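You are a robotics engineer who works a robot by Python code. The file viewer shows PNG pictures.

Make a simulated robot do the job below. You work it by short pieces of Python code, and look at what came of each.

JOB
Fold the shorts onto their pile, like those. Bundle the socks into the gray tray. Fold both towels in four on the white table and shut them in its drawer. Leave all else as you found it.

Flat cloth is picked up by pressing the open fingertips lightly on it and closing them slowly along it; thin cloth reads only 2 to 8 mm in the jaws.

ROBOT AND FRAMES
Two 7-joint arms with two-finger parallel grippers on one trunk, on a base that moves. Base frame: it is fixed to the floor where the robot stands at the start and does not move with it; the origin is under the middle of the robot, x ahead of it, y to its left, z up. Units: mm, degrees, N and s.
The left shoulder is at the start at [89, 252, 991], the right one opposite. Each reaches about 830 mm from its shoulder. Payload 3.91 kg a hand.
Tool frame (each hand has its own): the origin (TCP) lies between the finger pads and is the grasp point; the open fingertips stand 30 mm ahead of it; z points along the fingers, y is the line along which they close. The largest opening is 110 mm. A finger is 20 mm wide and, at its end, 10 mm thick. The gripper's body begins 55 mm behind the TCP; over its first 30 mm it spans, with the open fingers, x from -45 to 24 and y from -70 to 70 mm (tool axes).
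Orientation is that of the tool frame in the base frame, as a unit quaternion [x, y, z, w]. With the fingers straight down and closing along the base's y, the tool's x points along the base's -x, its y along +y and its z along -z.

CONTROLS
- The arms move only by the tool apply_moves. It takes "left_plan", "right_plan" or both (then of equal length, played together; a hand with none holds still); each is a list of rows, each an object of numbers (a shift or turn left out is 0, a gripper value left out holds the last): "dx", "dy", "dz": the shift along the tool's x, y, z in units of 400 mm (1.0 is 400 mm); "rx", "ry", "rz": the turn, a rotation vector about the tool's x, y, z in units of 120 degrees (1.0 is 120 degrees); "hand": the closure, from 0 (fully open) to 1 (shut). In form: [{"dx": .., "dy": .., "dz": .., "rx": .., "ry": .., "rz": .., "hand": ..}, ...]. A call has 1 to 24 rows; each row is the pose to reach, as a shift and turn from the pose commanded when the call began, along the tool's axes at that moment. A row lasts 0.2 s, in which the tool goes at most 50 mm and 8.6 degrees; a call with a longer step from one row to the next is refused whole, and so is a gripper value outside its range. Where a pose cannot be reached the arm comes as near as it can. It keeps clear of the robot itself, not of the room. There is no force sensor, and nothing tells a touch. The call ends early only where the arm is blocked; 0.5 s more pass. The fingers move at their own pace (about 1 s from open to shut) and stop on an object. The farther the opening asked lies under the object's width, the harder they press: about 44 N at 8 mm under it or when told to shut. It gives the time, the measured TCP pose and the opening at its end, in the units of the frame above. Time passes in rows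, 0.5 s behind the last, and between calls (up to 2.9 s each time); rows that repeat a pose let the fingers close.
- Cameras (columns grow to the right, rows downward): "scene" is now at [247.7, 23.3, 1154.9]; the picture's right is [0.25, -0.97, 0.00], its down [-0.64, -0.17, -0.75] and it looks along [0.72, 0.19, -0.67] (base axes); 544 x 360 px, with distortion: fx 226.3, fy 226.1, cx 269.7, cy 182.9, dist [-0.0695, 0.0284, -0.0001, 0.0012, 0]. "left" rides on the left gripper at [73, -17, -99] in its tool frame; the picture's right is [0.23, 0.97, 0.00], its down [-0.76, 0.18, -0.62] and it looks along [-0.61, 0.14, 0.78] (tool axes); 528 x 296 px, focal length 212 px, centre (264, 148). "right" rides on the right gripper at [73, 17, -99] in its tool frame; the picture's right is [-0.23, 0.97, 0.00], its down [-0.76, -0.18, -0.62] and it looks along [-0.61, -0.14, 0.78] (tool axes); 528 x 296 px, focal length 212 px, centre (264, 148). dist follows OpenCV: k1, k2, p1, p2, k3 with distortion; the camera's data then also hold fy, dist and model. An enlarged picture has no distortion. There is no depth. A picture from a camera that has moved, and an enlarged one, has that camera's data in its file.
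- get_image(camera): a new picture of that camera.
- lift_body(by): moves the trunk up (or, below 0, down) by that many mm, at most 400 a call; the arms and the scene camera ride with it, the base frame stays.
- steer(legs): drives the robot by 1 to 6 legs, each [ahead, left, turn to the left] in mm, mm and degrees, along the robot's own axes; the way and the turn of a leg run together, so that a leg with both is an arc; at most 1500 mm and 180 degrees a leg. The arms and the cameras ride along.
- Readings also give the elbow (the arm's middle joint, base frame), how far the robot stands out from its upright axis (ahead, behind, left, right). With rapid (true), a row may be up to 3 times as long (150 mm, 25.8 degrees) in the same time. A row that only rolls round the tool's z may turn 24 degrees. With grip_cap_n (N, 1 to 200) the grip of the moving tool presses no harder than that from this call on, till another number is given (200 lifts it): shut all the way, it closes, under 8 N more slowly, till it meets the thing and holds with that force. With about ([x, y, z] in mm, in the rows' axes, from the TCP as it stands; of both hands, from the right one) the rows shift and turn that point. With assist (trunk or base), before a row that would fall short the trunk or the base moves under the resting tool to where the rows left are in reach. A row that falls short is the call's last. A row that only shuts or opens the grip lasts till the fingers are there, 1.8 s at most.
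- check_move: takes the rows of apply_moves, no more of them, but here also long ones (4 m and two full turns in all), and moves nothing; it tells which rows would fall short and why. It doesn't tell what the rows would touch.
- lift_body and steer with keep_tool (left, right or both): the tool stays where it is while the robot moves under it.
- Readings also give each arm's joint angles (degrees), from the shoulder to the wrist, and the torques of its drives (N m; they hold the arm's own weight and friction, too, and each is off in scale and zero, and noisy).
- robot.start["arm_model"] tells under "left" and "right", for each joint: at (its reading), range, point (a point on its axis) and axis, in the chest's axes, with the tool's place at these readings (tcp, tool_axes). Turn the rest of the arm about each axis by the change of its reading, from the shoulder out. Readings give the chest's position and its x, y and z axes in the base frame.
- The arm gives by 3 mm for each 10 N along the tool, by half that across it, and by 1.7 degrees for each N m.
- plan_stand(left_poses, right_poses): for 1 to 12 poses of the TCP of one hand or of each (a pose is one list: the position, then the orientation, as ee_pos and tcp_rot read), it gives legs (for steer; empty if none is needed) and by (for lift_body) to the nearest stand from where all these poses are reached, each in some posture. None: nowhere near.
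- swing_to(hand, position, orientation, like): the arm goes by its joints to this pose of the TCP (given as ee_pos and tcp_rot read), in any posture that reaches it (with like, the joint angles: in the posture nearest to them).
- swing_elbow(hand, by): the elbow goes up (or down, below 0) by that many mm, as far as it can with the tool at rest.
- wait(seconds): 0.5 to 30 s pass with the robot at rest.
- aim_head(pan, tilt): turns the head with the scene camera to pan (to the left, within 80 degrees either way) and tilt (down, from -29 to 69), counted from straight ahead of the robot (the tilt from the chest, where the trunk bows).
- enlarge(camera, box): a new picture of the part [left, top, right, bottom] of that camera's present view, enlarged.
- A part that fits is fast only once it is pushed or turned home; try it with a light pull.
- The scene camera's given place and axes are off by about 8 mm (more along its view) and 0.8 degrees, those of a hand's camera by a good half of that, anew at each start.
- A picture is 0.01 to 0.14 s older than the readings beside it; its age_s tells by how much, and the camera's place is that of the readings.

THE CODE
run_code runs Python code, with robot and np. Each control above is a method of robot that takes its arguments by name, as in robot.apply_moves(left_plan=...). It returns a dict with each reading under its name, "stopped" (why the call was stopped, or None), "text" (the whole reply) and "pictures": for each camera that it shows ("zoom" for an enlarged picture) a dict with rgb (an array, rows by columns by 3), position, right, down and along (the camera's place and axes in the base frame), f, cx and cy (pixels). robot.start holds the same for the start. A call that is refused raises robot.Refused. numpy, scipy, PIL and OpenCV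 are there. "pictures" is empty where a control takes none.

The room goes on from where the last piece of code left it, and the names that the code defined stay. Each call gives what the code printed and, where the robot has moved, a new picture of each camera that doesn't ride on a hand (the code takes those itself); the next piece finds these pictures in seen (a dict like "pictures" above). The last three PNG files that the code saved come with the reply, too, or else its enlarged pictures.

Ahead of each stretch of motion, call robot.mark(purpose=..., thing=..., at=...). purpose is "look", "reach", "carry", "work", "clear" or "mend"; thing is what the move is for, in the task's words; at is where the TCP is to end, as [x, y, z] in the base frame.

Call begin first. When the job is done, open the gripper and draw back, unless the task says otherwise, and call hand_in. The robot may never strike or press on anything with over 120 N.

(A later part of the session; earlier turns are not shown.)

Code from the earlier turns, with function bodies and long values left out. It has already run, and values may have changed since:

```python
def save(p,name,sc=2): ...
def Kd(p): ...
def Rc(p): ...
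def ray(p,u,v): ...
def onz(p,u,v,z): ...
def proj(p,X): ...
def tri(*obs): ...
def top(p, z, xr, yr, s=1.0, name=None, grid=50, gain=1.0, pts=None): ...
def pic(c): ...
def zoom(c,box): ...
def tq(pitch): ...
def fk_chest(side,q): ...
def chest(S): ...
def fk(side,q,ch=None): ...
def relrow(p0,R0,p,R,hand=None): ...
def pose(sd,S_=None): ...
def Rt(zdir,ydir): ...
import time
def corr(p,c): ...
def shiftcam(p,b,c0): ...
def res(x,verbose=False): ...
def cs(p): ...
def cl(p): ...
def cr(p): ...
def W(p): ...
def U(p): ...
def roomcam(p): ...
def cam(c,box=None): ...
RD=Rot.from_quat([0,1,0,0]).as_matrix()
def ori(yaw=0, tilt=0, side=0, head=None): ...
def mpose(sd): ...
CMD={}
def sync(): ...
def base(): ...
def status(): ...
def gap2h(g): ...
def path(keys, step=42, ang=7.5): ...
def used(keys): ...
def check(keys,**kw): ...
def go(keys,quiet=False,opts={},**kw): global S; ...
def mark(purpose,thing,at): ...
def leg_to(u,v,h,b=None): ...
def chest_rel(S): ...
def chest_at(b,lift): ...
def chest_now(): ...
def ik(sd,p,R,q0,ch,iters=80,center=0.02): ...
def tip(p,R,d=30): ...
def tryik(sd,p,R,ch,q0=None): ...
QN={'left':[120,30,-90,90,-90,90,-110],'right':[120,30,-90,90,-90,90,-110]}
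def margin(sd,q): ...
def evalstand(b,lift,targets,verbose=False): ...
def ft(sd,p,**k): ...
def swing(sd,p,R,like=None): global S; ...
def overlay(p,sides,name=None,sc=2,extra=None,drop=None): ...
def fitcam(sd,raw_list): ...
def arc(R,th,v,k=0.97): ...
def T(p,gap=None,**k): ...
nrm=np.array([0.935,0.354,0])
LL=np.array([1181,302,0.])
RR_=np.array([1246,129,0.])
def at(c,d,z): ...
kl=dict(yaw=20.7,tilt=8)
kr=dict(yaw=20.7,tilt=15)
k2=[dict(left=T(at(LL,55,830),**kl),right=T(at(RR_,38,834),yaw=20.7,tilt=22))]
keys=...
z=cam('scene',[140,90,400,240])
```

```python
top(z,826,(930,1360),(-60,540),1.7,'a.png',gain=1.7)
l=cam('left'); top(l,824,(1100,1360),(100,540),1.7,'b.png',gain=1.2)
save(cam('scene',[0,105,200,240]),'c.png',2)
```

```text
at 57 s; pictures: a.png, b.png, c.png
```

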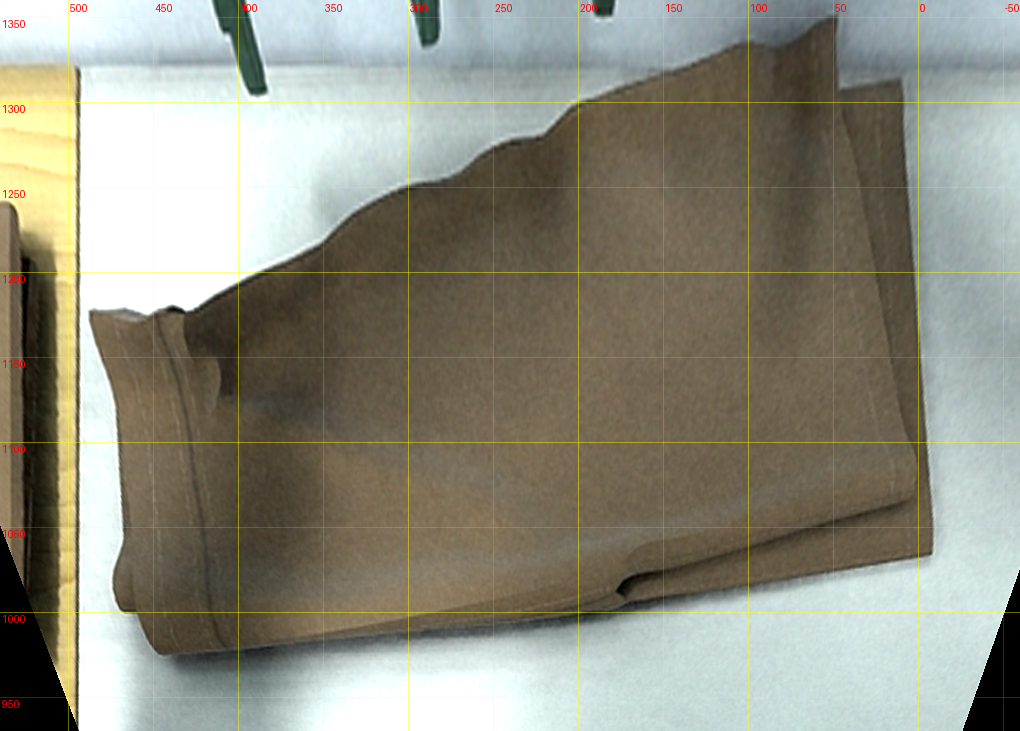

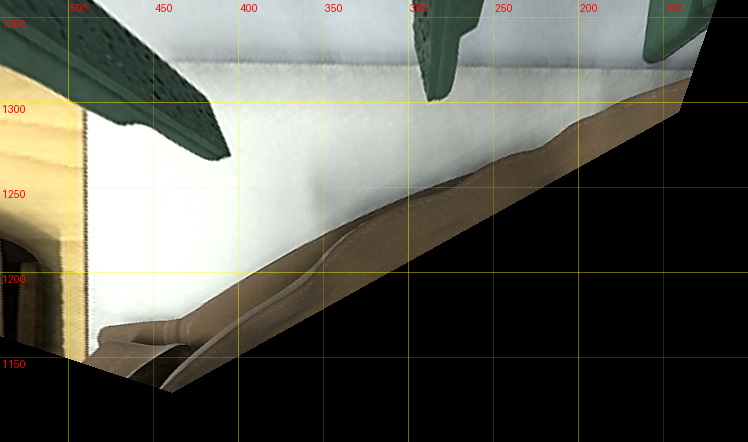

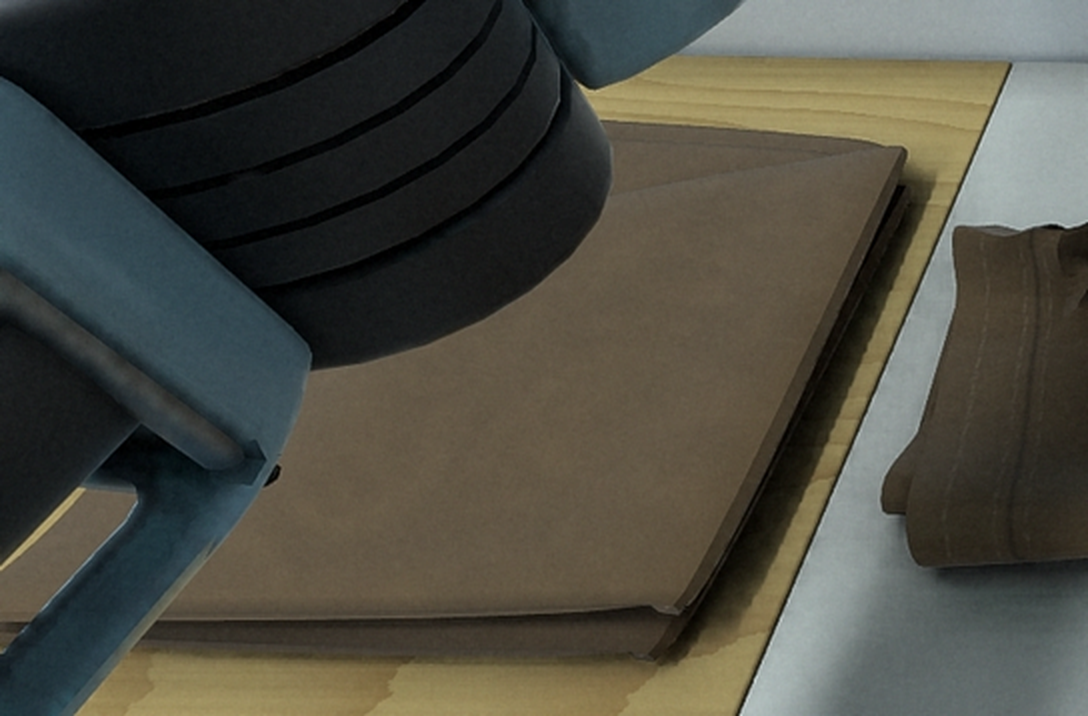

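```python
for far,near,sg in [('right','left',-1),('left','right',1)]:
    T_=[ft(far,[1190,528,870],tilt=10,side=35),ft(near,[957,528,870],tilt=0,side=35),ft(far,[1190,800,1105],tilt=25,side=25),ft(near,[957,800,1105],tilt=10,side=25),ft(far,[1190,770,1040],tilt=20,side=25),ft(near,[957,770,1040],tilt=10,side=25)]
    for h in [10*sg,0,-10*sg,-20*sg]:
        print(far,h,[(v,round(evalstand((530,v,h),100,T_))) for v in range(400,800,50)])
keys=[dict(left=T([1100,330,900],yaw=4,gap=44),right=T([1255,190,890],yaw=4,tilt=15,gap=44)),
      dict(left=T([1022,206,860],yaw=4),right=T([1250,222,860],yaw=4,tilt=15)),
      dict(left=T([1022,206,820],yaw=4),right=T([1250,222,828],yaw=4,tilt=15)),
      dict(left=T([1000,206,1110],yaw=0,tilt=10),right=T([1228,222,1110],yaw=0,tilt=25))]
check(keys)
```

```text
right -10 [(400, -429), (450, -363), (500, -297), (550, -231), (600, -257), (650, -203), (700, -82), (750, -239)]
right 0 [(400, -342), (450, -268), (500, -185), (550, -100), (600, -86), (650, -113), (700, -230), (750, -323)]
right 10 [(400, -210), (450, -160), (500, -139), (550, -42), (600, -141), (650, -244), (700, -344), (750, -439)]
right 20 [(400, -97), (450, -35), (500, -74), (550, -166), (600, -259), (650, -349), (700, -436), (750, -520)]
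left 10 [(400, -168), (450, -169), (500, -222), (550, -334), (600, -311), (650, -378), (700, -444), (750, -507)]
left 0 [(400, -234), (450, -175), (500, -118), (550, -155), (600, -210), (650, -266), (700, -321), (750, -377)]
left -10 [(400, -351), (450, -277), (500, -182), (550, -62), (600, -89), (650, -144), (700, -199), (750, -255)]
left -20 [(400, -467), (450, -380), (500, -287), (550, -188), (600, -83), (650, -19), (700, -74), (750, -131)]
16 rows: left hand would fall short: row 8, 16 (row 8: the arm would meet the other arm; short by 11.0 mm and 0.0 degrees; another posture of the arm reaches the last pose; with assist the robot looks for a place from which the rows are in reach)
at 57 s; pictures: scene
```

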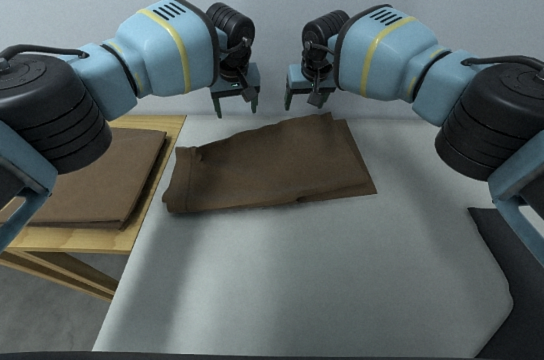

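```python
def segd(a,b,c,d):
    t=np.linspace(0,1,9)[:,None]; A=a+(b-a)*t; B=c+(d-c)*t
    return np.min(np.linalg.norm(A[:,None]-B[None],axis=2))
def caps(sd,q,ch):
    p,R,pts,_=fk(sd,q,ch); sg=1 if sd=='right' else -1
    return [(pts[3],pts[5]+(pts[3]-pts[5])*0.25,62),(pts[5],pts[5]+(pts[3]-pts[5])*0.25,48),(pts[5],p-R[:,2]*110,48),(p+R@[-10,-50,-78],p+R@[-10,50,-78],36),(p+R@[73,17*sg,-105],p+R@[40,0,-130],26)]
def armclear(qs,ch):
    return min(segd(a,b,c,d)-r1-r2 for a,b,r1 in caps('left',qs['left'],ch) for c,d,r2 in caps('right',qs['right'],ch))
def evalpairs(b,lift,pairs,verbose=False):
    ch=chest_at(b,lift); worst=1e9; qs={k:np.array(v,float) for k,v in QN.items()}
    for pr in pairs:
        for sd,p,R in pr:
            q,e,a,pts=ik(sd,p,R,qs[sd],ch,iters=32); qs[sd]=q
            m=min(margin(sd,q)-e-3*a,(640-np.linalg.norm(pts[5]-pts[1]))/1.5); worst=min(worst,m)
            if verbose: print('  ',sd,np.array(p),'err %.1f %.1f'%(e,a),'q',q.round(0),'elb',pts[3].round(0),'m %.0f'%m)
        c=armclear(qs,ch); worst=min(worst,c/2)
        if verbose: print('   clear %.0f'%c)
    return worst
def gpair(tn,tf): return [[ft('left',[1022,206,820],yaw=4,tilt=tn),ft('right',[1250,222,828],yaw=4,tilt=tf)]]
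evalpairs(base(),100,gpair(0,15),True)
for tn,tf in [(10,10),(20,10),(25,8),(30,12),(20,5)]:
    print(tn,tf,round(evalpairs(base(),100,gpair(tn,tf))),[(b,round(evalpairs(b,100,gpair(tn,tf)))) for b in [(523,180,10),(510,130,20),(523,200,20),(500,100,30)]])
```

```text
left [1022.  206.  850.] err 0.0 0.0 q [120.   6. -97.  85. -90.  83. -98.] elb [ 929.  498. 1077.] m 29
   right [1242.3  221.5  857. ] err 0.0 0.0 q [ 117.  -10.  -92.   23.  -98.   73. -149.] elb [ 921.   74. 1063.] m 1
   clear -39
10 10 -11 [((523, 180, 10), 3), ((510, 130, 20), 10), ((523, 200, 20), 10), ((500, 100, 30), 9)]
20 10 -4 [((523, 180, 10), 3), ((510, 130, 20), 10), ((523, 200, 20), 12), ((500, 100, 30), 13)]
25 8 -11 [((523, 180, 10), -2), ((510, 130, 20), 6), ((523, 200, 20), 13), ((500, 100, 30), 15)]
30 12 -1 [((523, 180, 10), 7), ((510, 130, 20), 15), ((523, 200, 20), 13), ((500, 100, 30), 16)]
20 5 -21 [((523, 180, 10), 0), ((510, 130, 20), -1), ((523, 200, 20), 12), ((500, 100, 30), 13)]
at 57 s; pictures: none, as the robot has not moved
```

```python
def laypairs(x):
    u,v,h,lift,t0n,t0f,s0n,s0f,t1n,t1f,s1n,s1f=x
    out=[]
    for (vv,zz,f) in [(800,1105,0),(765,1035,0.2),(530,872,1)]:
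        out.append([ft('left',[957,vv,zz],tilt=t0n+(t1n-t0n)*f,side=s0n+(s1n-s0n)*f),ft('right',[1190,vv,zz],tilt=t0f+(t1f-t0f)*f,side=s0f+(s1f-s0f)*f)])
    return (u,v,h),lift,out
lo=np.array([480,350,0,100,0,10,0,0,0,5,25,25]);hi=np.array([540,750,45,100.1,35,35,35,35,30,25,50,50])
rng=np.random.default_rng(0)
best=np.array([530,500,20,100,20,25,25,25,20,15,30,35.]);bv=evalpairs(*laypairs(best));t0=time.time()
while time.time()-t0<25:
    x=np.clip(best+(hi-lo)*rng.normal(size=12)*rng.choice([0.03,0.1,0.2])*(rng.random(12)<0.5),lo,hi); v=evalpairs(*laypairs(x))
    if v>bv: best,bv=x,v
print(best,bv); evalpairs(*laypairs(best),True)
```

```text
[540.  426.7  21.2 100.   35.   35.    1.2  35.   19.3   6.7  25.   40.2] 13.457350051683088
   left [ 939.8  799.4 1129.6] err 0.0 0.0 q [ 138.   52.  -73.  117.  -92.   89. -134.] elb [ 630.  994. 1161.] m 26
   right [1175.9  782.8 1125.1] err 0.0 0.0 q [ 135.   -8.  -82.   42. -103.   60. -117.] elb [ 967.  401. 1172.] m 14
   clear 100
   left [ 941.2  761.9 1060.3] err 0.0 0.0 q [ 136.   47.  -81.  124. -100.   88. -122.] elb [ 660.  983. 1155.] m 20
   right [1178.1  747.4 1056.1] err 0.0 0.0 q [ 129.    3.  -84.   58. -103.   58. -109.] elb [1004.  348. 1137.] m 26
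   clear 96
   left [948.  517.3 897.7] err 0.0 0.0 q [ 136.  -10. -106.  102.  -98.   95.  -87.] elb [ 841.  725. 1161.] m 13
   right [1187.3  510.6  894.8] err 0.0 0.0 q [ 107.   43.  -78.   88.  -86.   54. -121.] elb [1015.  121. 1030.] m 51
   clear 105
at 57 s; pictures: none, as the robot has not moved
```

```python
b=base()
for y in [0,-60,-100,-140,-180]:
  print('y',y,end=': ')
  for x in [100,80,60,40,20,0,-20,-50]:
    R=Rt([-1,0.25,-0.7],[0,0.2,1])
    t=robot.check_move(right_plan=[relrow(*CMD['right'],[b[0]+300,b[1]-300,900],R,1),relrow(*CMD['right'],[b[0]+x,b[1]+y,825],R,1)])['text']
    print(x,'BODY' if 'body' in t else ('short' if 'short' in t else 'ok'),end=' | ')
  print()
for uu in [500,515,530]:
    lo[0]=uu;hi[0]=uu+.1; x0=np.clip(best,lo,hi); b0=evalpairs(*laypairs(x0)); t0=time.time()
    while time.time()-t0<8:
        x=np.clip(x0+(hi-lo)*rng.normal(size=12)*rng.choice([0.03,0.1])*(rng.random(12)<0.5),lo,hi); v=evalpairs(*laypairs(x))
        if v>b0: x0,b0=x,v
    print(x0,b0)
```

```text
y 0: 100 short | 80 short | 60 short | 40 short | 20 short | 0 short | -20 short | -50 short | 
y -60: 100 short | 80 short | 60 short | 40 short | 20 short | 0 short | -20 short | -50 short | 
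y -100: 100 short | 80 short | 60 short | 40 short | 20 short | 0 short | -20 short | -50 short | 
y -140: 100 short | 80 short | 60 short | 40 short | 20 short | 0 short | -20 short | -50 short | 
y -180: 100 short | 80 short | 60 short | 40 short | 20 short | 0 short | -20 short | -50 short | 
[500.1 437.3  23.8 100.   35.   35.    0.   35.   19.2   6.7  25.   37.7] 7.976419175390536
[515.1 387.9  30.4 100.   35.   35.    0.   35.   29.9   7.1  25.   30.8] 10.644718188558052
[530.1 432.7  21.3 100.   33.4  35.    0.   35.   22.1   5.1  25.   40.9] 12.305804021224706
at 57 s; pictures: scene
```

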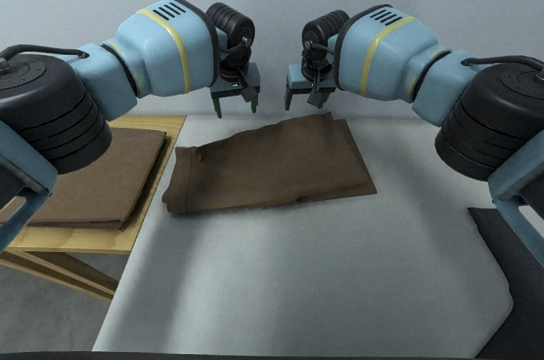

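```python
for y in [0,-60,-100,-140,-180,-220]:
  print('y',y,end=': ')
  for x in [100,80,60,40,20,0,-20,-50]:
    R=Rt([-1,0.3,-0.6],[0,1,0])
    t=robot.check_move(right_plan=[relrow(*CMD['right'],[b[0]+400,b[1]-250,900],RD,1),relrow(*CMD['right'],[b[0]+x,b[1]+y,825],R,1)])['text']
    print(x,'BODY' if 'body' in t else ('short' if 'short' in t else 'ok'),end=' | ')
  print()
print(t)
```

```text
y 0: 100 ok | 80 ok | 60 BODY | 40 BODY | 20 short | 0 short | -20 short | -50 short | 
y -60: 100 ok | 80 ok | 60 short | 40 short | 20 short | 0 short | -20 short | -50 short | 
y -100: 100 ok | 80 short | 60 short | 40 short | 20 short | 0 short | -20 short | -50 short | 
y -140: 100 ok | 80 short | 60 short | 40 short | 20 short | 0 short | -20 short | -50 short | 
y -180: 100 short | 80 short | 60 short | 40 short | 20 short | 0 short | -20 short | -50 short | 
y -220: 100 short | 80 short | 60 short | 40 short | 20 short | 0 short | -20 short | -50 short | 
right hand would fall short: row 2 (row 2: joint 4 at its end (1 is at the shoulder); short by 331.0 mm and 43.0 degrees; the last pose is in reach with the trunk moved by 100.0 mm; with assist the robot looks for a place from which the rows are in reach)
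at 57 s; pictures: scene
```

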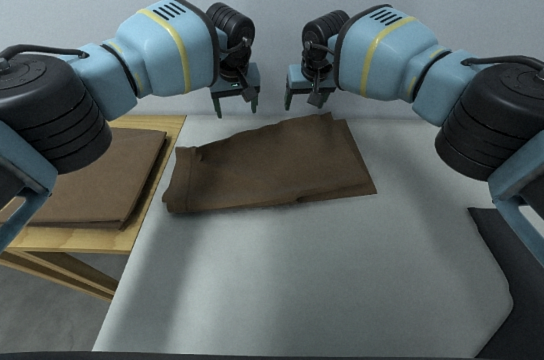

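```python
print(evalpairs((510,190,22),100,gpair(12,10),True))
keys=[dict(left=T([1035,300,895],yaw=4,tilt=15,gap=42),right=T([1235,190,885],yaw=4,tilt=14,gap=42))]
if check(keys):
    mark("reach","shorts",[1250,222,857]); go(keys)
    S=robot.steer(legs=[leg_to(510,190,22)],keep_tool='both'); print(S['stopped']); status(); sync()
    S=robot.aim_head(pan=-10,tilt=45)
```

```text
left [1015.8  205.6  849.3] err 0.0 0.0 q [ 119.  -14.  -97.   72. -101.   79. -110.] elb [ 818.  465. 1072.] m 9
   right [1244.8  221.6  857.5] err 0.0 0.0 q [ 118.   26.  -93.   58.  -97.   79. -129.] elb [1007.  -10. 1071.] m 34
   clear 56
8.500938572490679
6 rows: every row is in reach
t 59.0 stopped None base [523.5 235.8   0.5] trunk [-350.0, 164.0] out [730.0, 310.0, 420.0, 310.0]
  left [1027.9  299.3  924.1] err [ 0.7 -0.2  0.1] 0.4 gap 41.5 q [126.9, 23.6, -93.5, 106.8, -99.8, 86.7, -92.3] elb [ 910.6  596.6 1119. ] tq [17.65, -0.68, 8.67, -0.07]
  right [1227.9  189.2  914.1] err [ 0.1 -0.3 -0. ] 0.3 gap 42.5 q [124.1, 1.8, -96.1, 43.0, -91.8, 77.1, -142.0] elb [ 930.6    5.6 1103.2] tq [24.49, 0.76, 9.45, 0.22]
None
t 62.7 stopped None base [509.1 191.9  21.9] trunk [-351.0, 163.0] out [700.0, 310.0, 310.0, 490.0]
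  left [1027.5  299.4  923.6] err [ 0.3 -0.1 -0.4] 0.5 gap 41.5 q [125.1, 0.1, -91.9, 82.8, -99.1, 82.8, -113.9] elb [ 801.9  548.3 1112. ] tq [19.36, 0.3, 8.39, 0.27]
  right [1228.4  191.1  914.3] err [0.7 1.6 0.2] 0.5 gap 42.5 q [127.6, 34.8, -100.1, 73.1, -94.4, 77.9, -123.3] elb [1000.8  -61.3 1116.9] tq [22.45, -0.4, 12.32, 0.97]
at 64 s; pictures: scene
```

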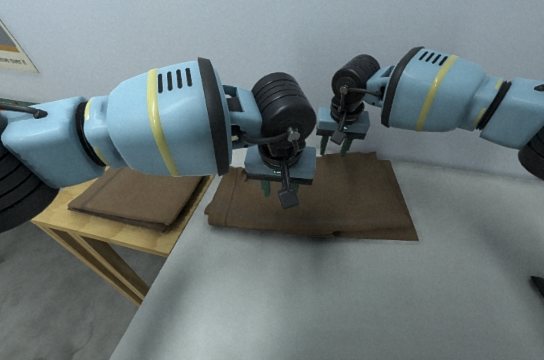

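```python
keys=[dict(left=T([1024,208,850],yaw=4,tilt=12,gap=44),right=T([1250,222,852],yaw=4,tilt=9,gap=44)),
      dict(left=T([1024,208,821],yaw=4,tilt=12),right=T([1250,222,828],yaw=4,tilt=9),n=3)]
if check(keys):
    mark("reach","shorts",keys[-1]['right'][0]); go(keys)
save(cam('scene',[220,110,400,250]),'a.png',2);save(cam('left'),'b.png'); save(cam('right'),'c.png')
```

```text
6 rows: every row is in reach
t 65.4 stopped None base [509.1 191.9  21.9] trunk [-351.0, 163.0] out [730.0, 310.0, 320.0, 440.0]
  left [1017.6  207.9  851.9] err [-0.2  0.4  1.6] 0.3 gap 43.5 q [118.4, -14.3, -96.4, 71.3, -101.7, 79.5, -110.5] elb [ 816.8  466.1 1070.9] tq [15.86, -1.55, 6.25, 1.05]
  right [1245.5  221.9  861.7] err [0.2 0.2 4.1] 0.2 gap 43.8 q [121.1, 24.8, -99.3, 55.4, -91.4, 76.6, -130.6] elb [1005.    -3.7 1085.1] tq [20.03, 0.21, 9.08, 1.5]
at 65 s; pictures: scene, a.png, b.png, c.png
```

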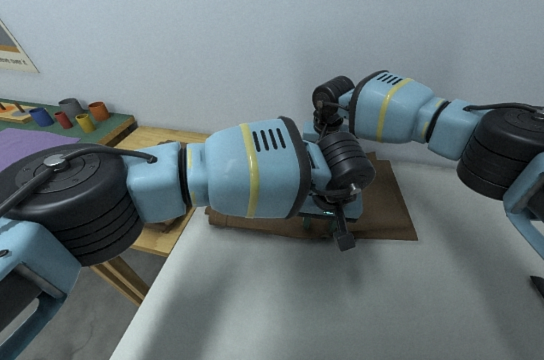

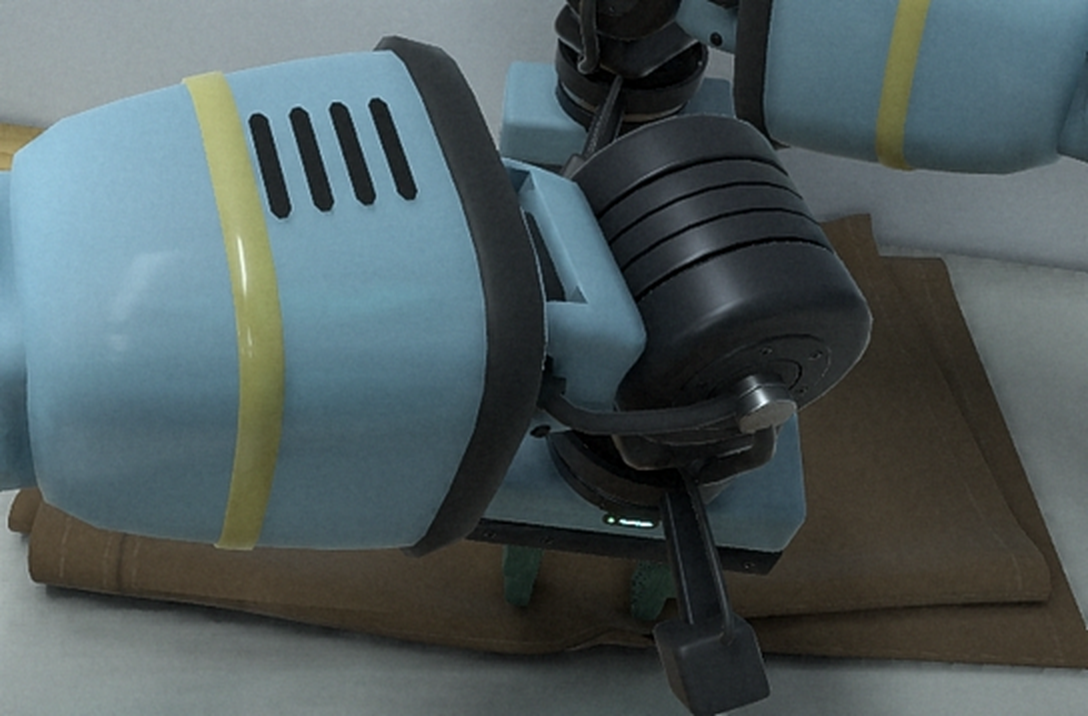

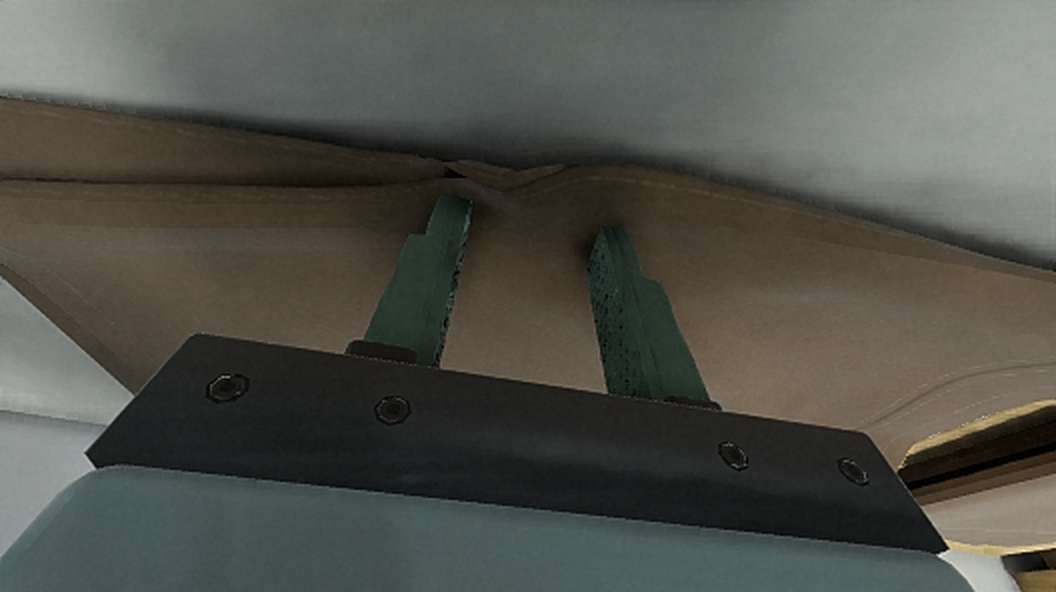

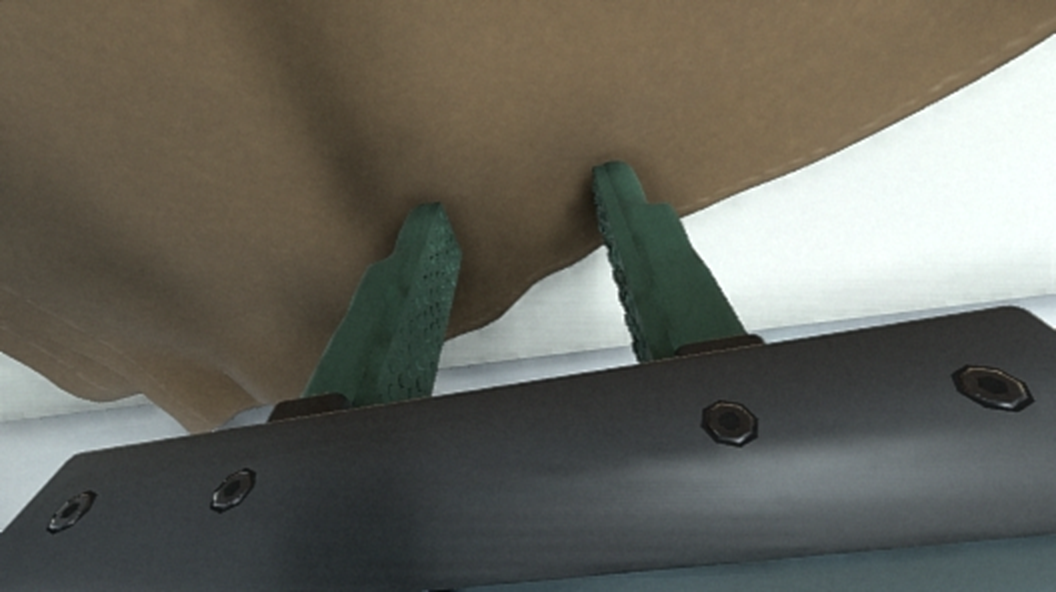

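```python
keys=[dict(left=T([1024,208,819],yaw=4,tilt=12),right=T([1250,222,828],yaw=4,tilt=9),n=1),
      dict(left=(None,None,0),right=(None,None,0),n=9),dict(left=(None,),right=(None,),n=2)]
mark("reach","shorts",keys[0]['right'][0]); go(keys)
save(cam('scene',[220,110,400,250]),'a.png',2);save(cam('left'),'b.png'); save(cam('right'),'c.png')
```

```text
t 74.3 stopped None base [509.1 191.9  21.9] trunk [-351.0, 163.0] out [730.0, 310.0, 320.0, 440.0]
  left [1017.8  207.7  851.8] err [0.  0.1 3.5] 0.1 gap 6.2 q [118.3, -14.4, -96.3, 71.1, -101.7, 79.4, -110.7] elb [ 816.8  466.1 1070.9] tq [14.11, -1.39, 5.44, 0.84]
  right [1245.   221.9  862.1] err [-0.3  0.3  4.5] 0.2 gap 7.2 q [121.1, 24.8, -99.2, 55.4, -91.3, 76.8, -130.5] elb [1005.2   -2.4 1085. ] tq [19.75, 0.61, 8.6, 0.78]
at 74 s; pictures: scene, a.png, b.png, c.png
```

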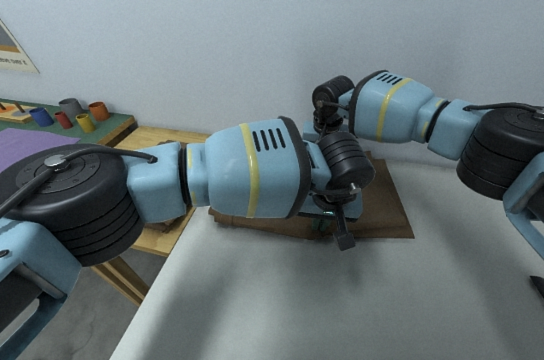

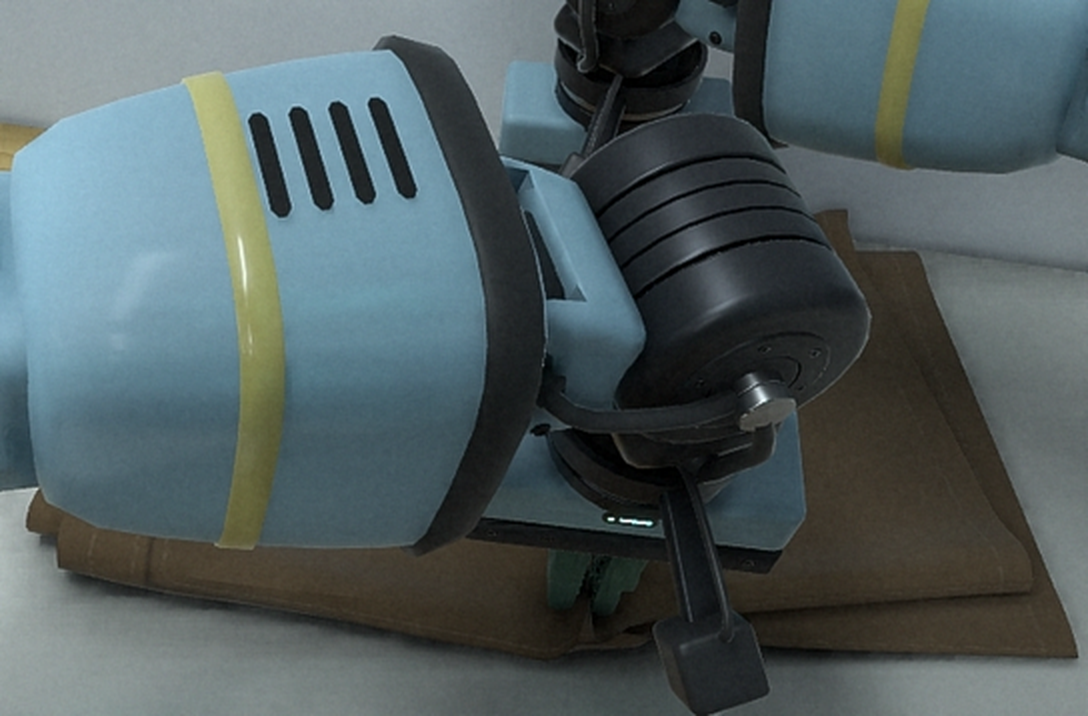

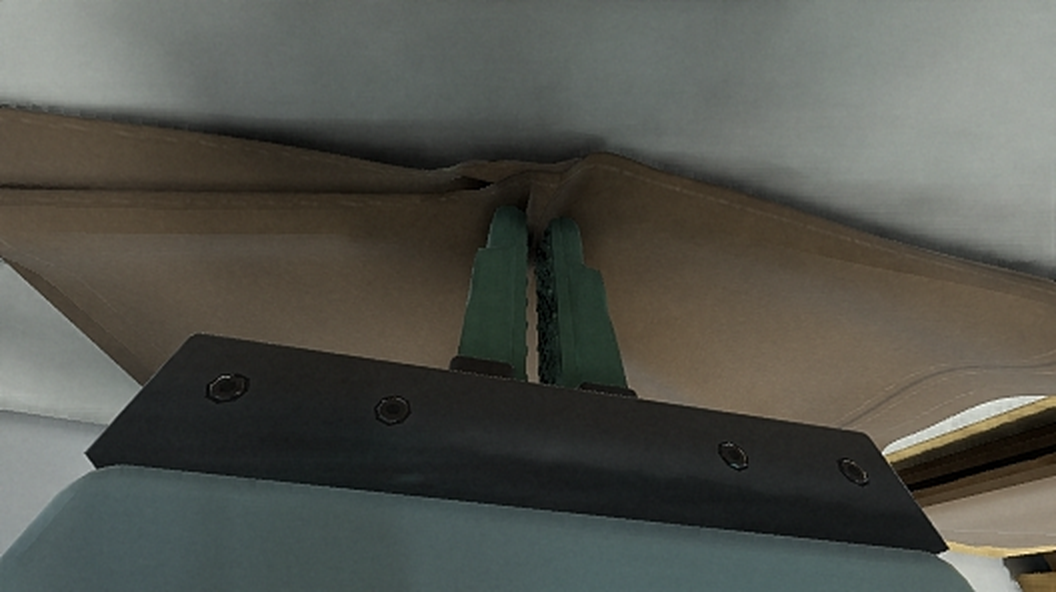

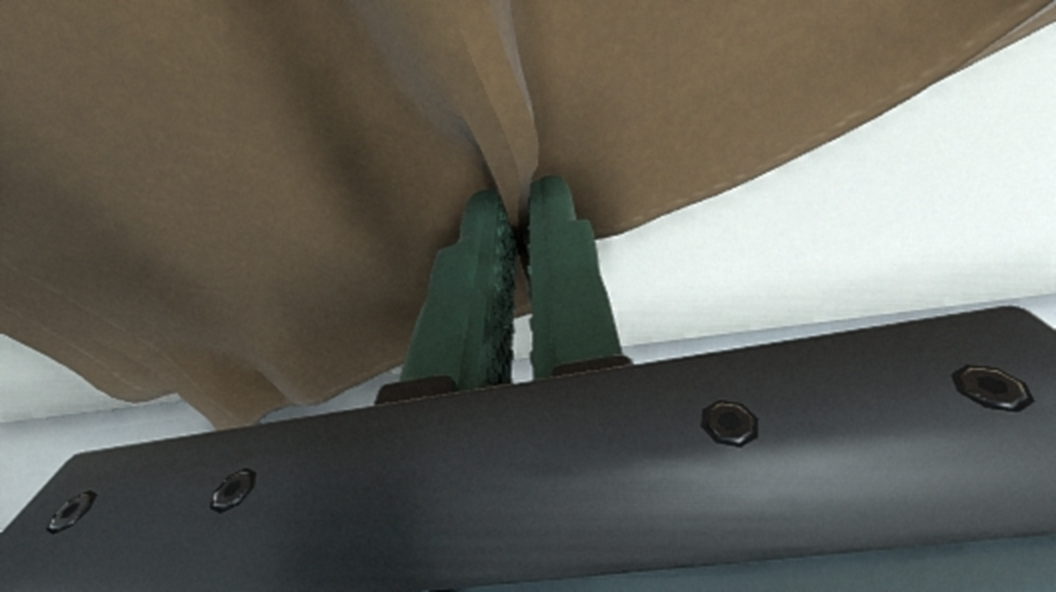

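```python
keys=[dict(left=T([1005,230,930],yaw=3,tilt=15),right=T([1232,240,937],yaw=3,tilt=15,side=5),step=30),
      dict(left=T([975,300,1100],yaw=0,tilt=25),right=T([1202,300,1107],yaw=0,tilt=27,side=15),step=35),
      dict(left=T([958,545,1125],yaw=0,tilt=30,side=5),right=T([1186,545,1132],yaw=0,tilt=33,side=33),step=35)]
if check(keys):
    mark("carry","shorts",keys[-1]['right'][0]); go(keys)
save(cam('scene'),'a.png',2);save(cam('left'),'b.png'); save(cam('right'),'c.png')
```

```text
17 rows: right hand would fall short: row 17 (row 17: the arm would meet the robot's body; short by 4.0 mm and 0.0 degrees; the last pose is in reach with the trunk moved by 50.0 mm; with assist the robot looks for a place from which the rows are in reach)
at 74 s; pictures: scene, a.png, b.png, c.png
```

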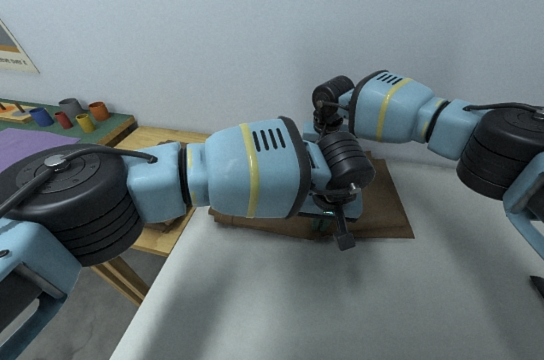

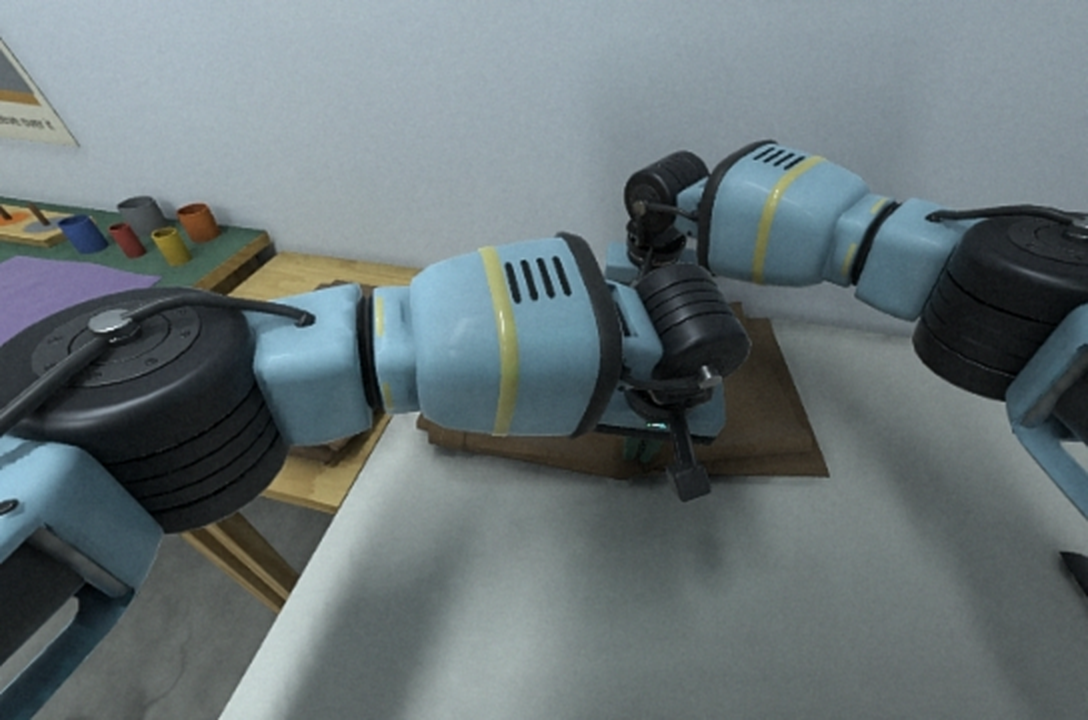

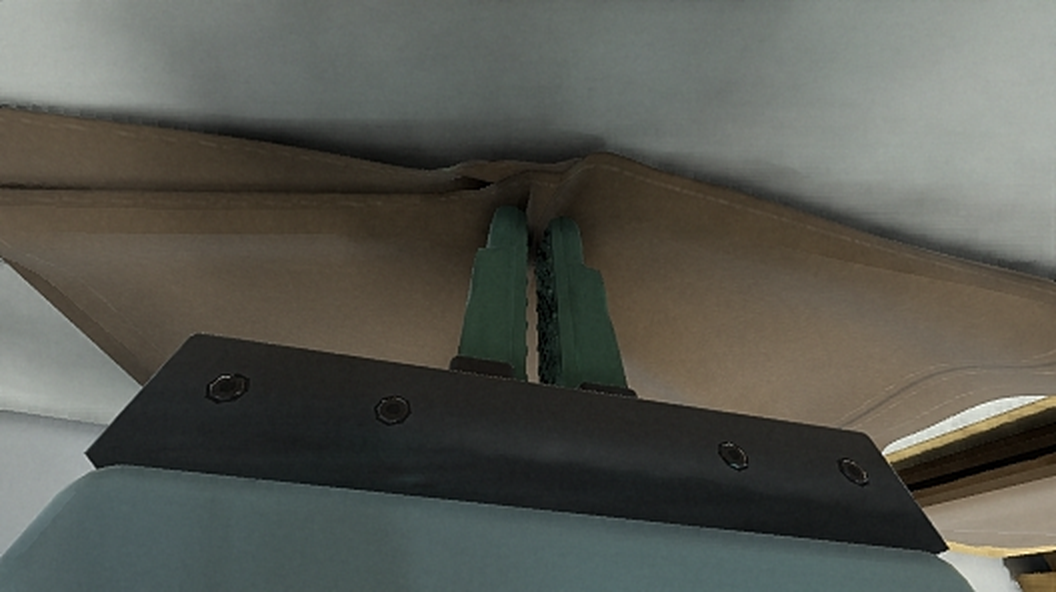

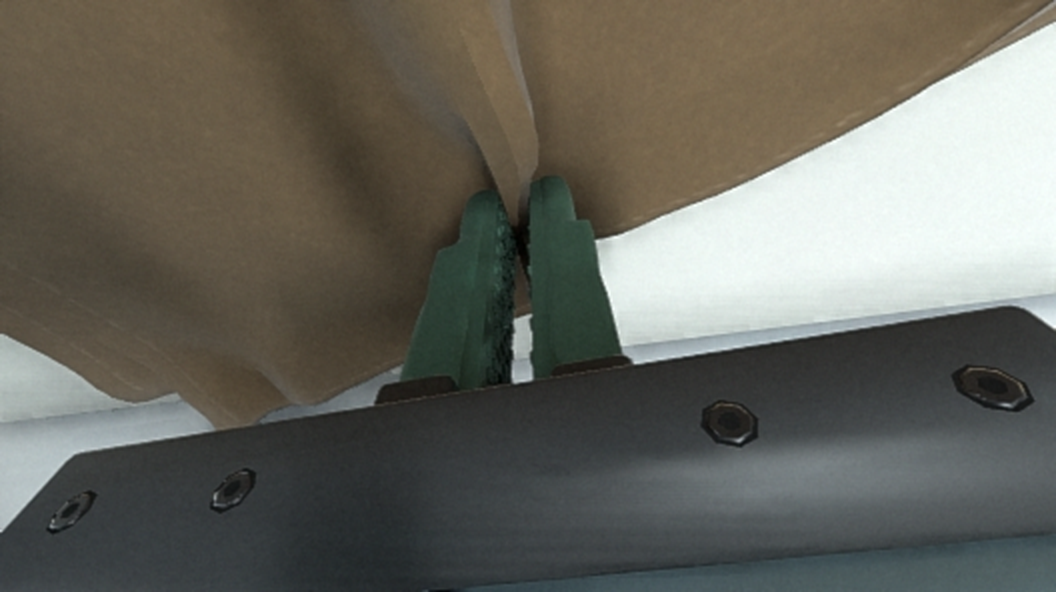

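```python
keys=[dict(left=T([1005,230,930],yaw=3,tilt=15),right=T([1232,240,937],yaw=3,tilt=15,side=5),step=30),
      dict(left=T([975,300,1095],yaw=0,tilt=22),right=T([1202,300,1102],yaw=0,tilt=25,side=15),step=35),
      dict(left=T([958,525,1115],yaw=0,tilt=25,side=10),right=T([1186,525,1122],yaw=0,tilt=30,side=30),step=35)]
def laykeys(dv,sl=28):
    return [dict(left=T([958,770+dv,1040],tilt=22,side=15),right=T([1186,770+dv,1047],tilt=25,side=30)),
            dict(left=T([958,690+dv,1003],tilt=20,side=20),right=T([1186,690+dv,1010],tilt=20,side=30)),
            dict(left=T([958,600+dv,935],tilt=18,side=25),right=T([1186,600+dv,942],tilt=15,side=35)),
            dict(left=T([958,535+dv,872],tilt=15,side=sl),right=T([1186,535+dv,879],tilt=10,side=40))]
check(keys)
for vb in [450,470]:
    for sl in [20,30,40]:
        print(vb,sl,end=' ');check(keys[:2]+laykeys(192-vb,sl),step=60)
```

```text
17 rows: every row is in reach
450 20 20 rows: every row is in reach
450 30 20 rows: every row is in reach
450 40 21 rows: left hand would fall short: row 20, 21 (row 20: the arm would meet the robot's body; short by 11.0 mm and 2.0 degrees; no clear posture reaches the last pose from here; it does with the base -71.0 mm ahead and -71.0 to the left; it does with the tool turned by [-14.0, -2.0, -4.0] degrees about the base axes; with assist the robot looks for a place from which the rows are in reach)
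470 20 20 rows: every row is in reach
470 30 20 rows: left hand would fall short: row 20 (row 20: the arm would meet the robot's body; short by 23.0 mm and 1.0 degrees; no clear posture reaches the last pose from here; it does with the base -71.0 mm ahead and -71.0 to the left; it does with the tool turned by [-14.0, -2.0, -4.0] degrees about the base axes; with assist the robot looks for a place from which the rows are in reach)
470 40 21 rows: left hand would fall short: row 20, 21 (row 20: the arm would meet the robot's body; short by 31.0 mm and 5.0 degrees; no clear posture reaches the last pose from here; it does with the base 0.0 mm ahead and -100.0 to the left; it does with the tool turned by [-29.0, -3.0, -8.0] degrees about the base axes; with assist the robot looks for a place from which the rows are in reach)
at 74 s; pictures: scene
```

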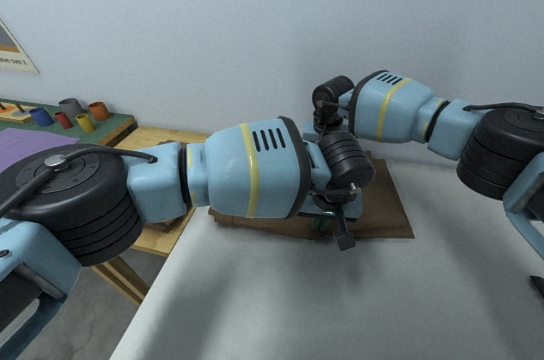

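```python
mark("carry","shorts",keys[-1]['right'][0]); go(keys)
save(cam('scene'),'a.png',2);save(cam('left'),'b.png'); save(cam('right'),'c.png')
```

```text
t 78.2 stopped None base [509.1 192.   21.9] trunk [-351.0, 163.0] out [760.0, 310.0, 480.0, 320.0]
  left [ 946.4  521.4 1141.5] err [ 0.9  1.6 -0.3] 0.5 gap 4.0 q [141.8, 33.8, -77.1, 102.8, -92.2, 100.7, -131.7] elb [ 674.5  701.9 1200.1] tq [17.91, -1.43, 7.89, -1.68]
  right [1172.3  511.4 1144. ] err [-0.7  1.4 -0.5] 0.2 gap 6.8 q [138.9, -8.7, -83.7, 29.4, -93.1, 67.1, -125.6] elb [ 926.7  172.4 1192. ] tq [23.66, 4.51, 7.23, 0.23]
at 79 s; pictures: scene, a.png, b.png, c.png
```

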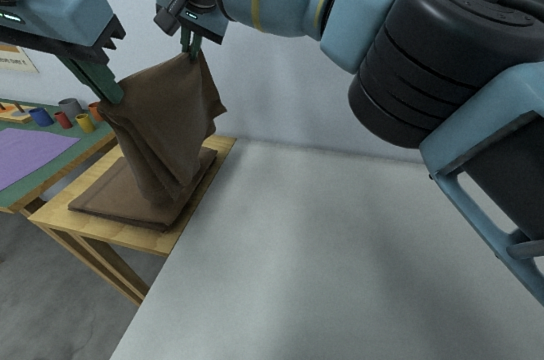

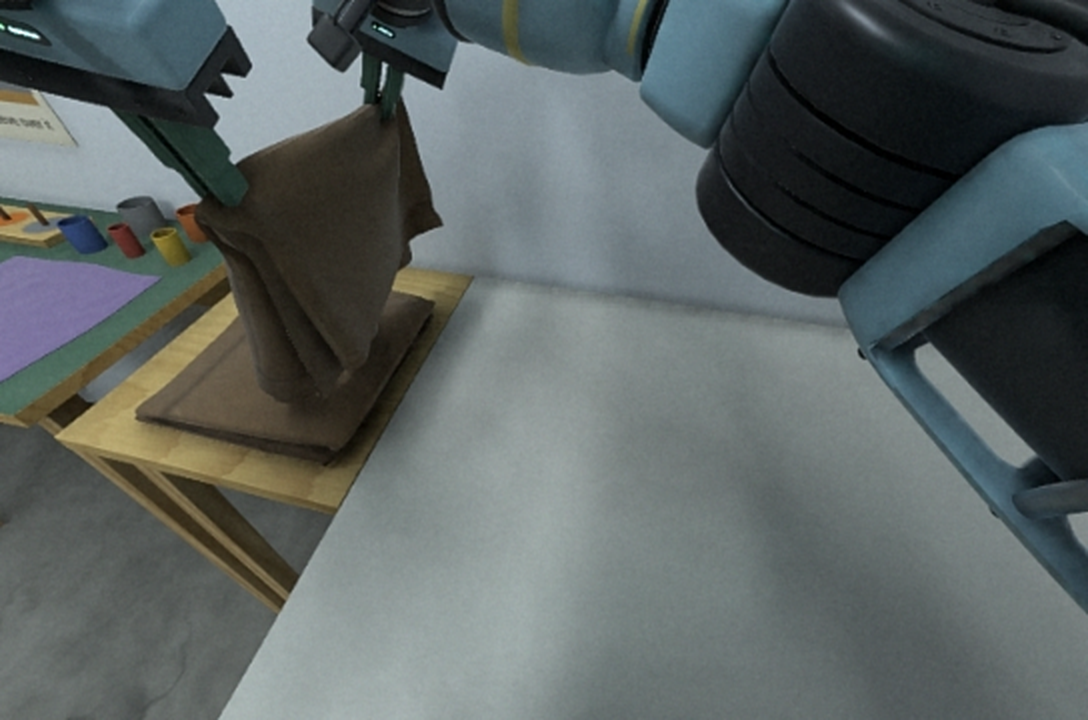

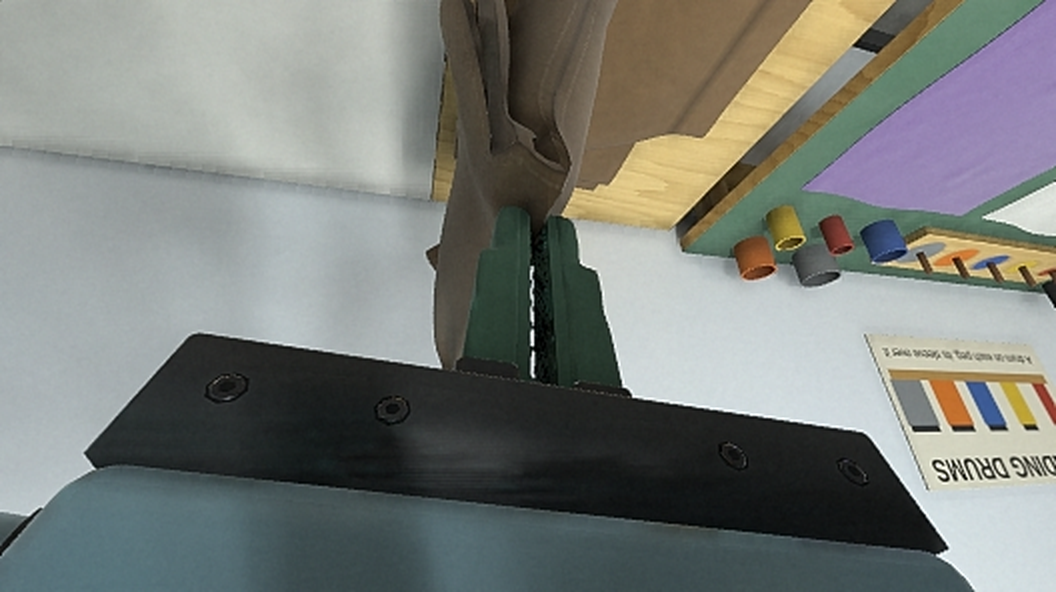

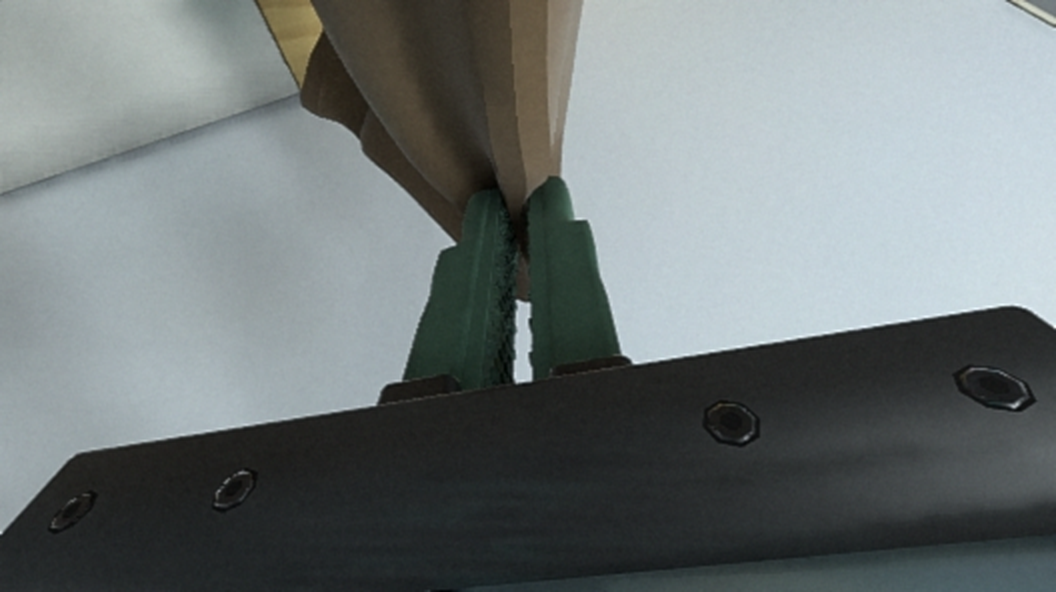

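```python
z=cam('scene',[40,40,300,240]);save(z,'a.png',2); save(cam('left',[180,0,360,120]),'b.png',2)
for zz in [850,870,890]: print(zz,onz(cam('scene'),280/2,402/2,zz),onz(cam('scene'),350/2,380/2,zz))
```

```text
850 [983.5 618.1 850. ] [1034.7  555.4  850. ]
870 [969.9 599.7 870. ] [1018.5  540.1  870. ]
890 [956.3 581.2 890. ] [1002.4  524.8  890. ]
at 82 s; pictures: a.png, b.png
```

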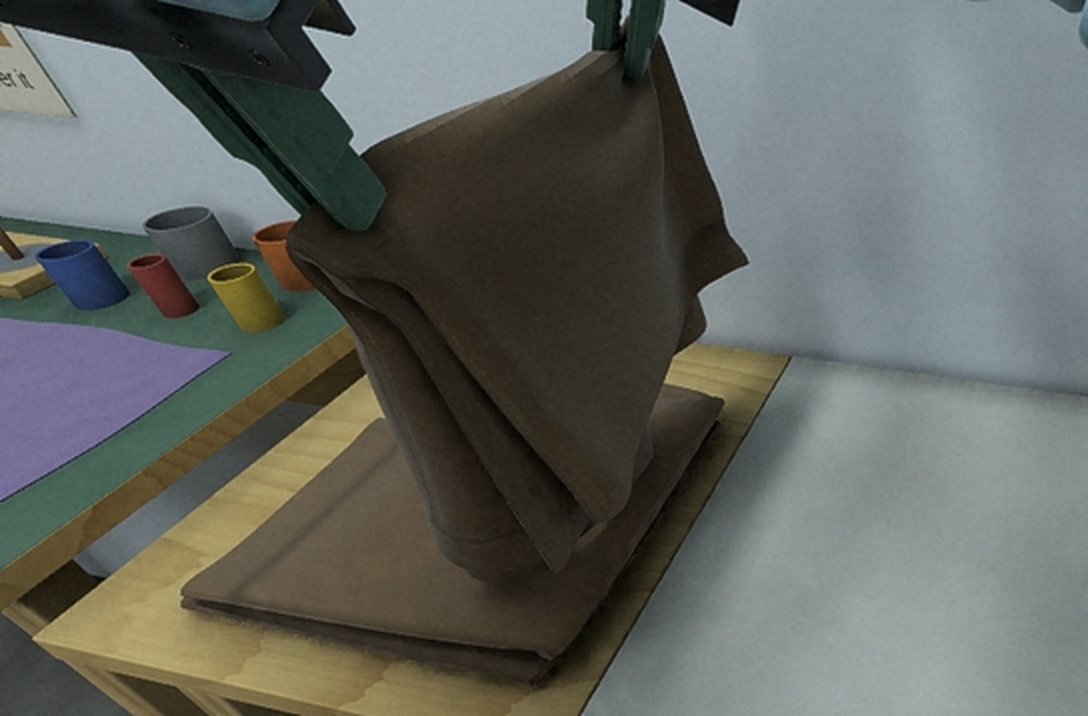

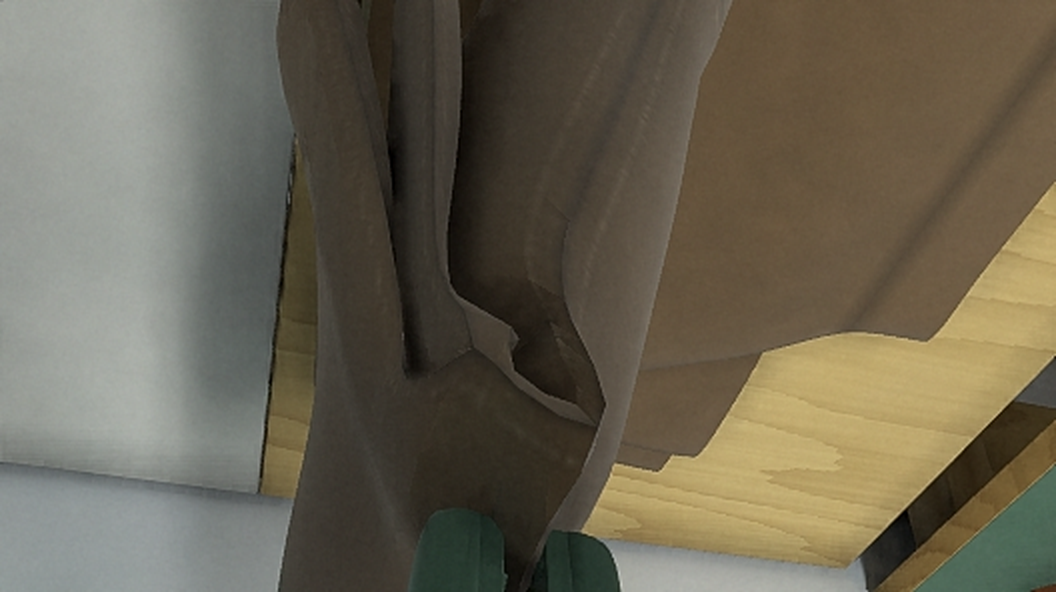

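```python
mark("carry","shorts",[1173,785,1144])
S=robot.steer(legs=[leg_to(509,462,22)]); sync(); status()
z=cam('scene',[20,30,320,260]);save(z,'a.png',2); save(cam('left'),'b.png')
s=cam('scene'); top(s,847,(850,1360),(400,950),1.5,'c.png',gain=1.5)
```

```text
t 85.4 stopped None base [510.9 456.   21.8] trunk [-352.0, 163.0] out [760.0, 310.0, 480.0, 310.0]
  left [ 945.4  791.2 1140.6] err [0. 0. 0.] 0.0 gap 4.0 q [141.7, 33.8, -77.1, 102.9, -92.3, 100.7, -131.6] elb [ 672.3  971.4 1199. ] tq [18.08, -0.99, 8.22, -1.33]
  right [1171.7  782.  1143.6] err [0. 0. 0.] 0.0 gap 6.8 q [138.9, -8.6, -83.7, 29.6, -93.0, 67.0, -125.6] elb [ 926.9  442.4 1192. ] tq [24.55, 3.82, 7.28, -0.51]
at 86 s; pictures: scene, a.png, b.png, c.png
```

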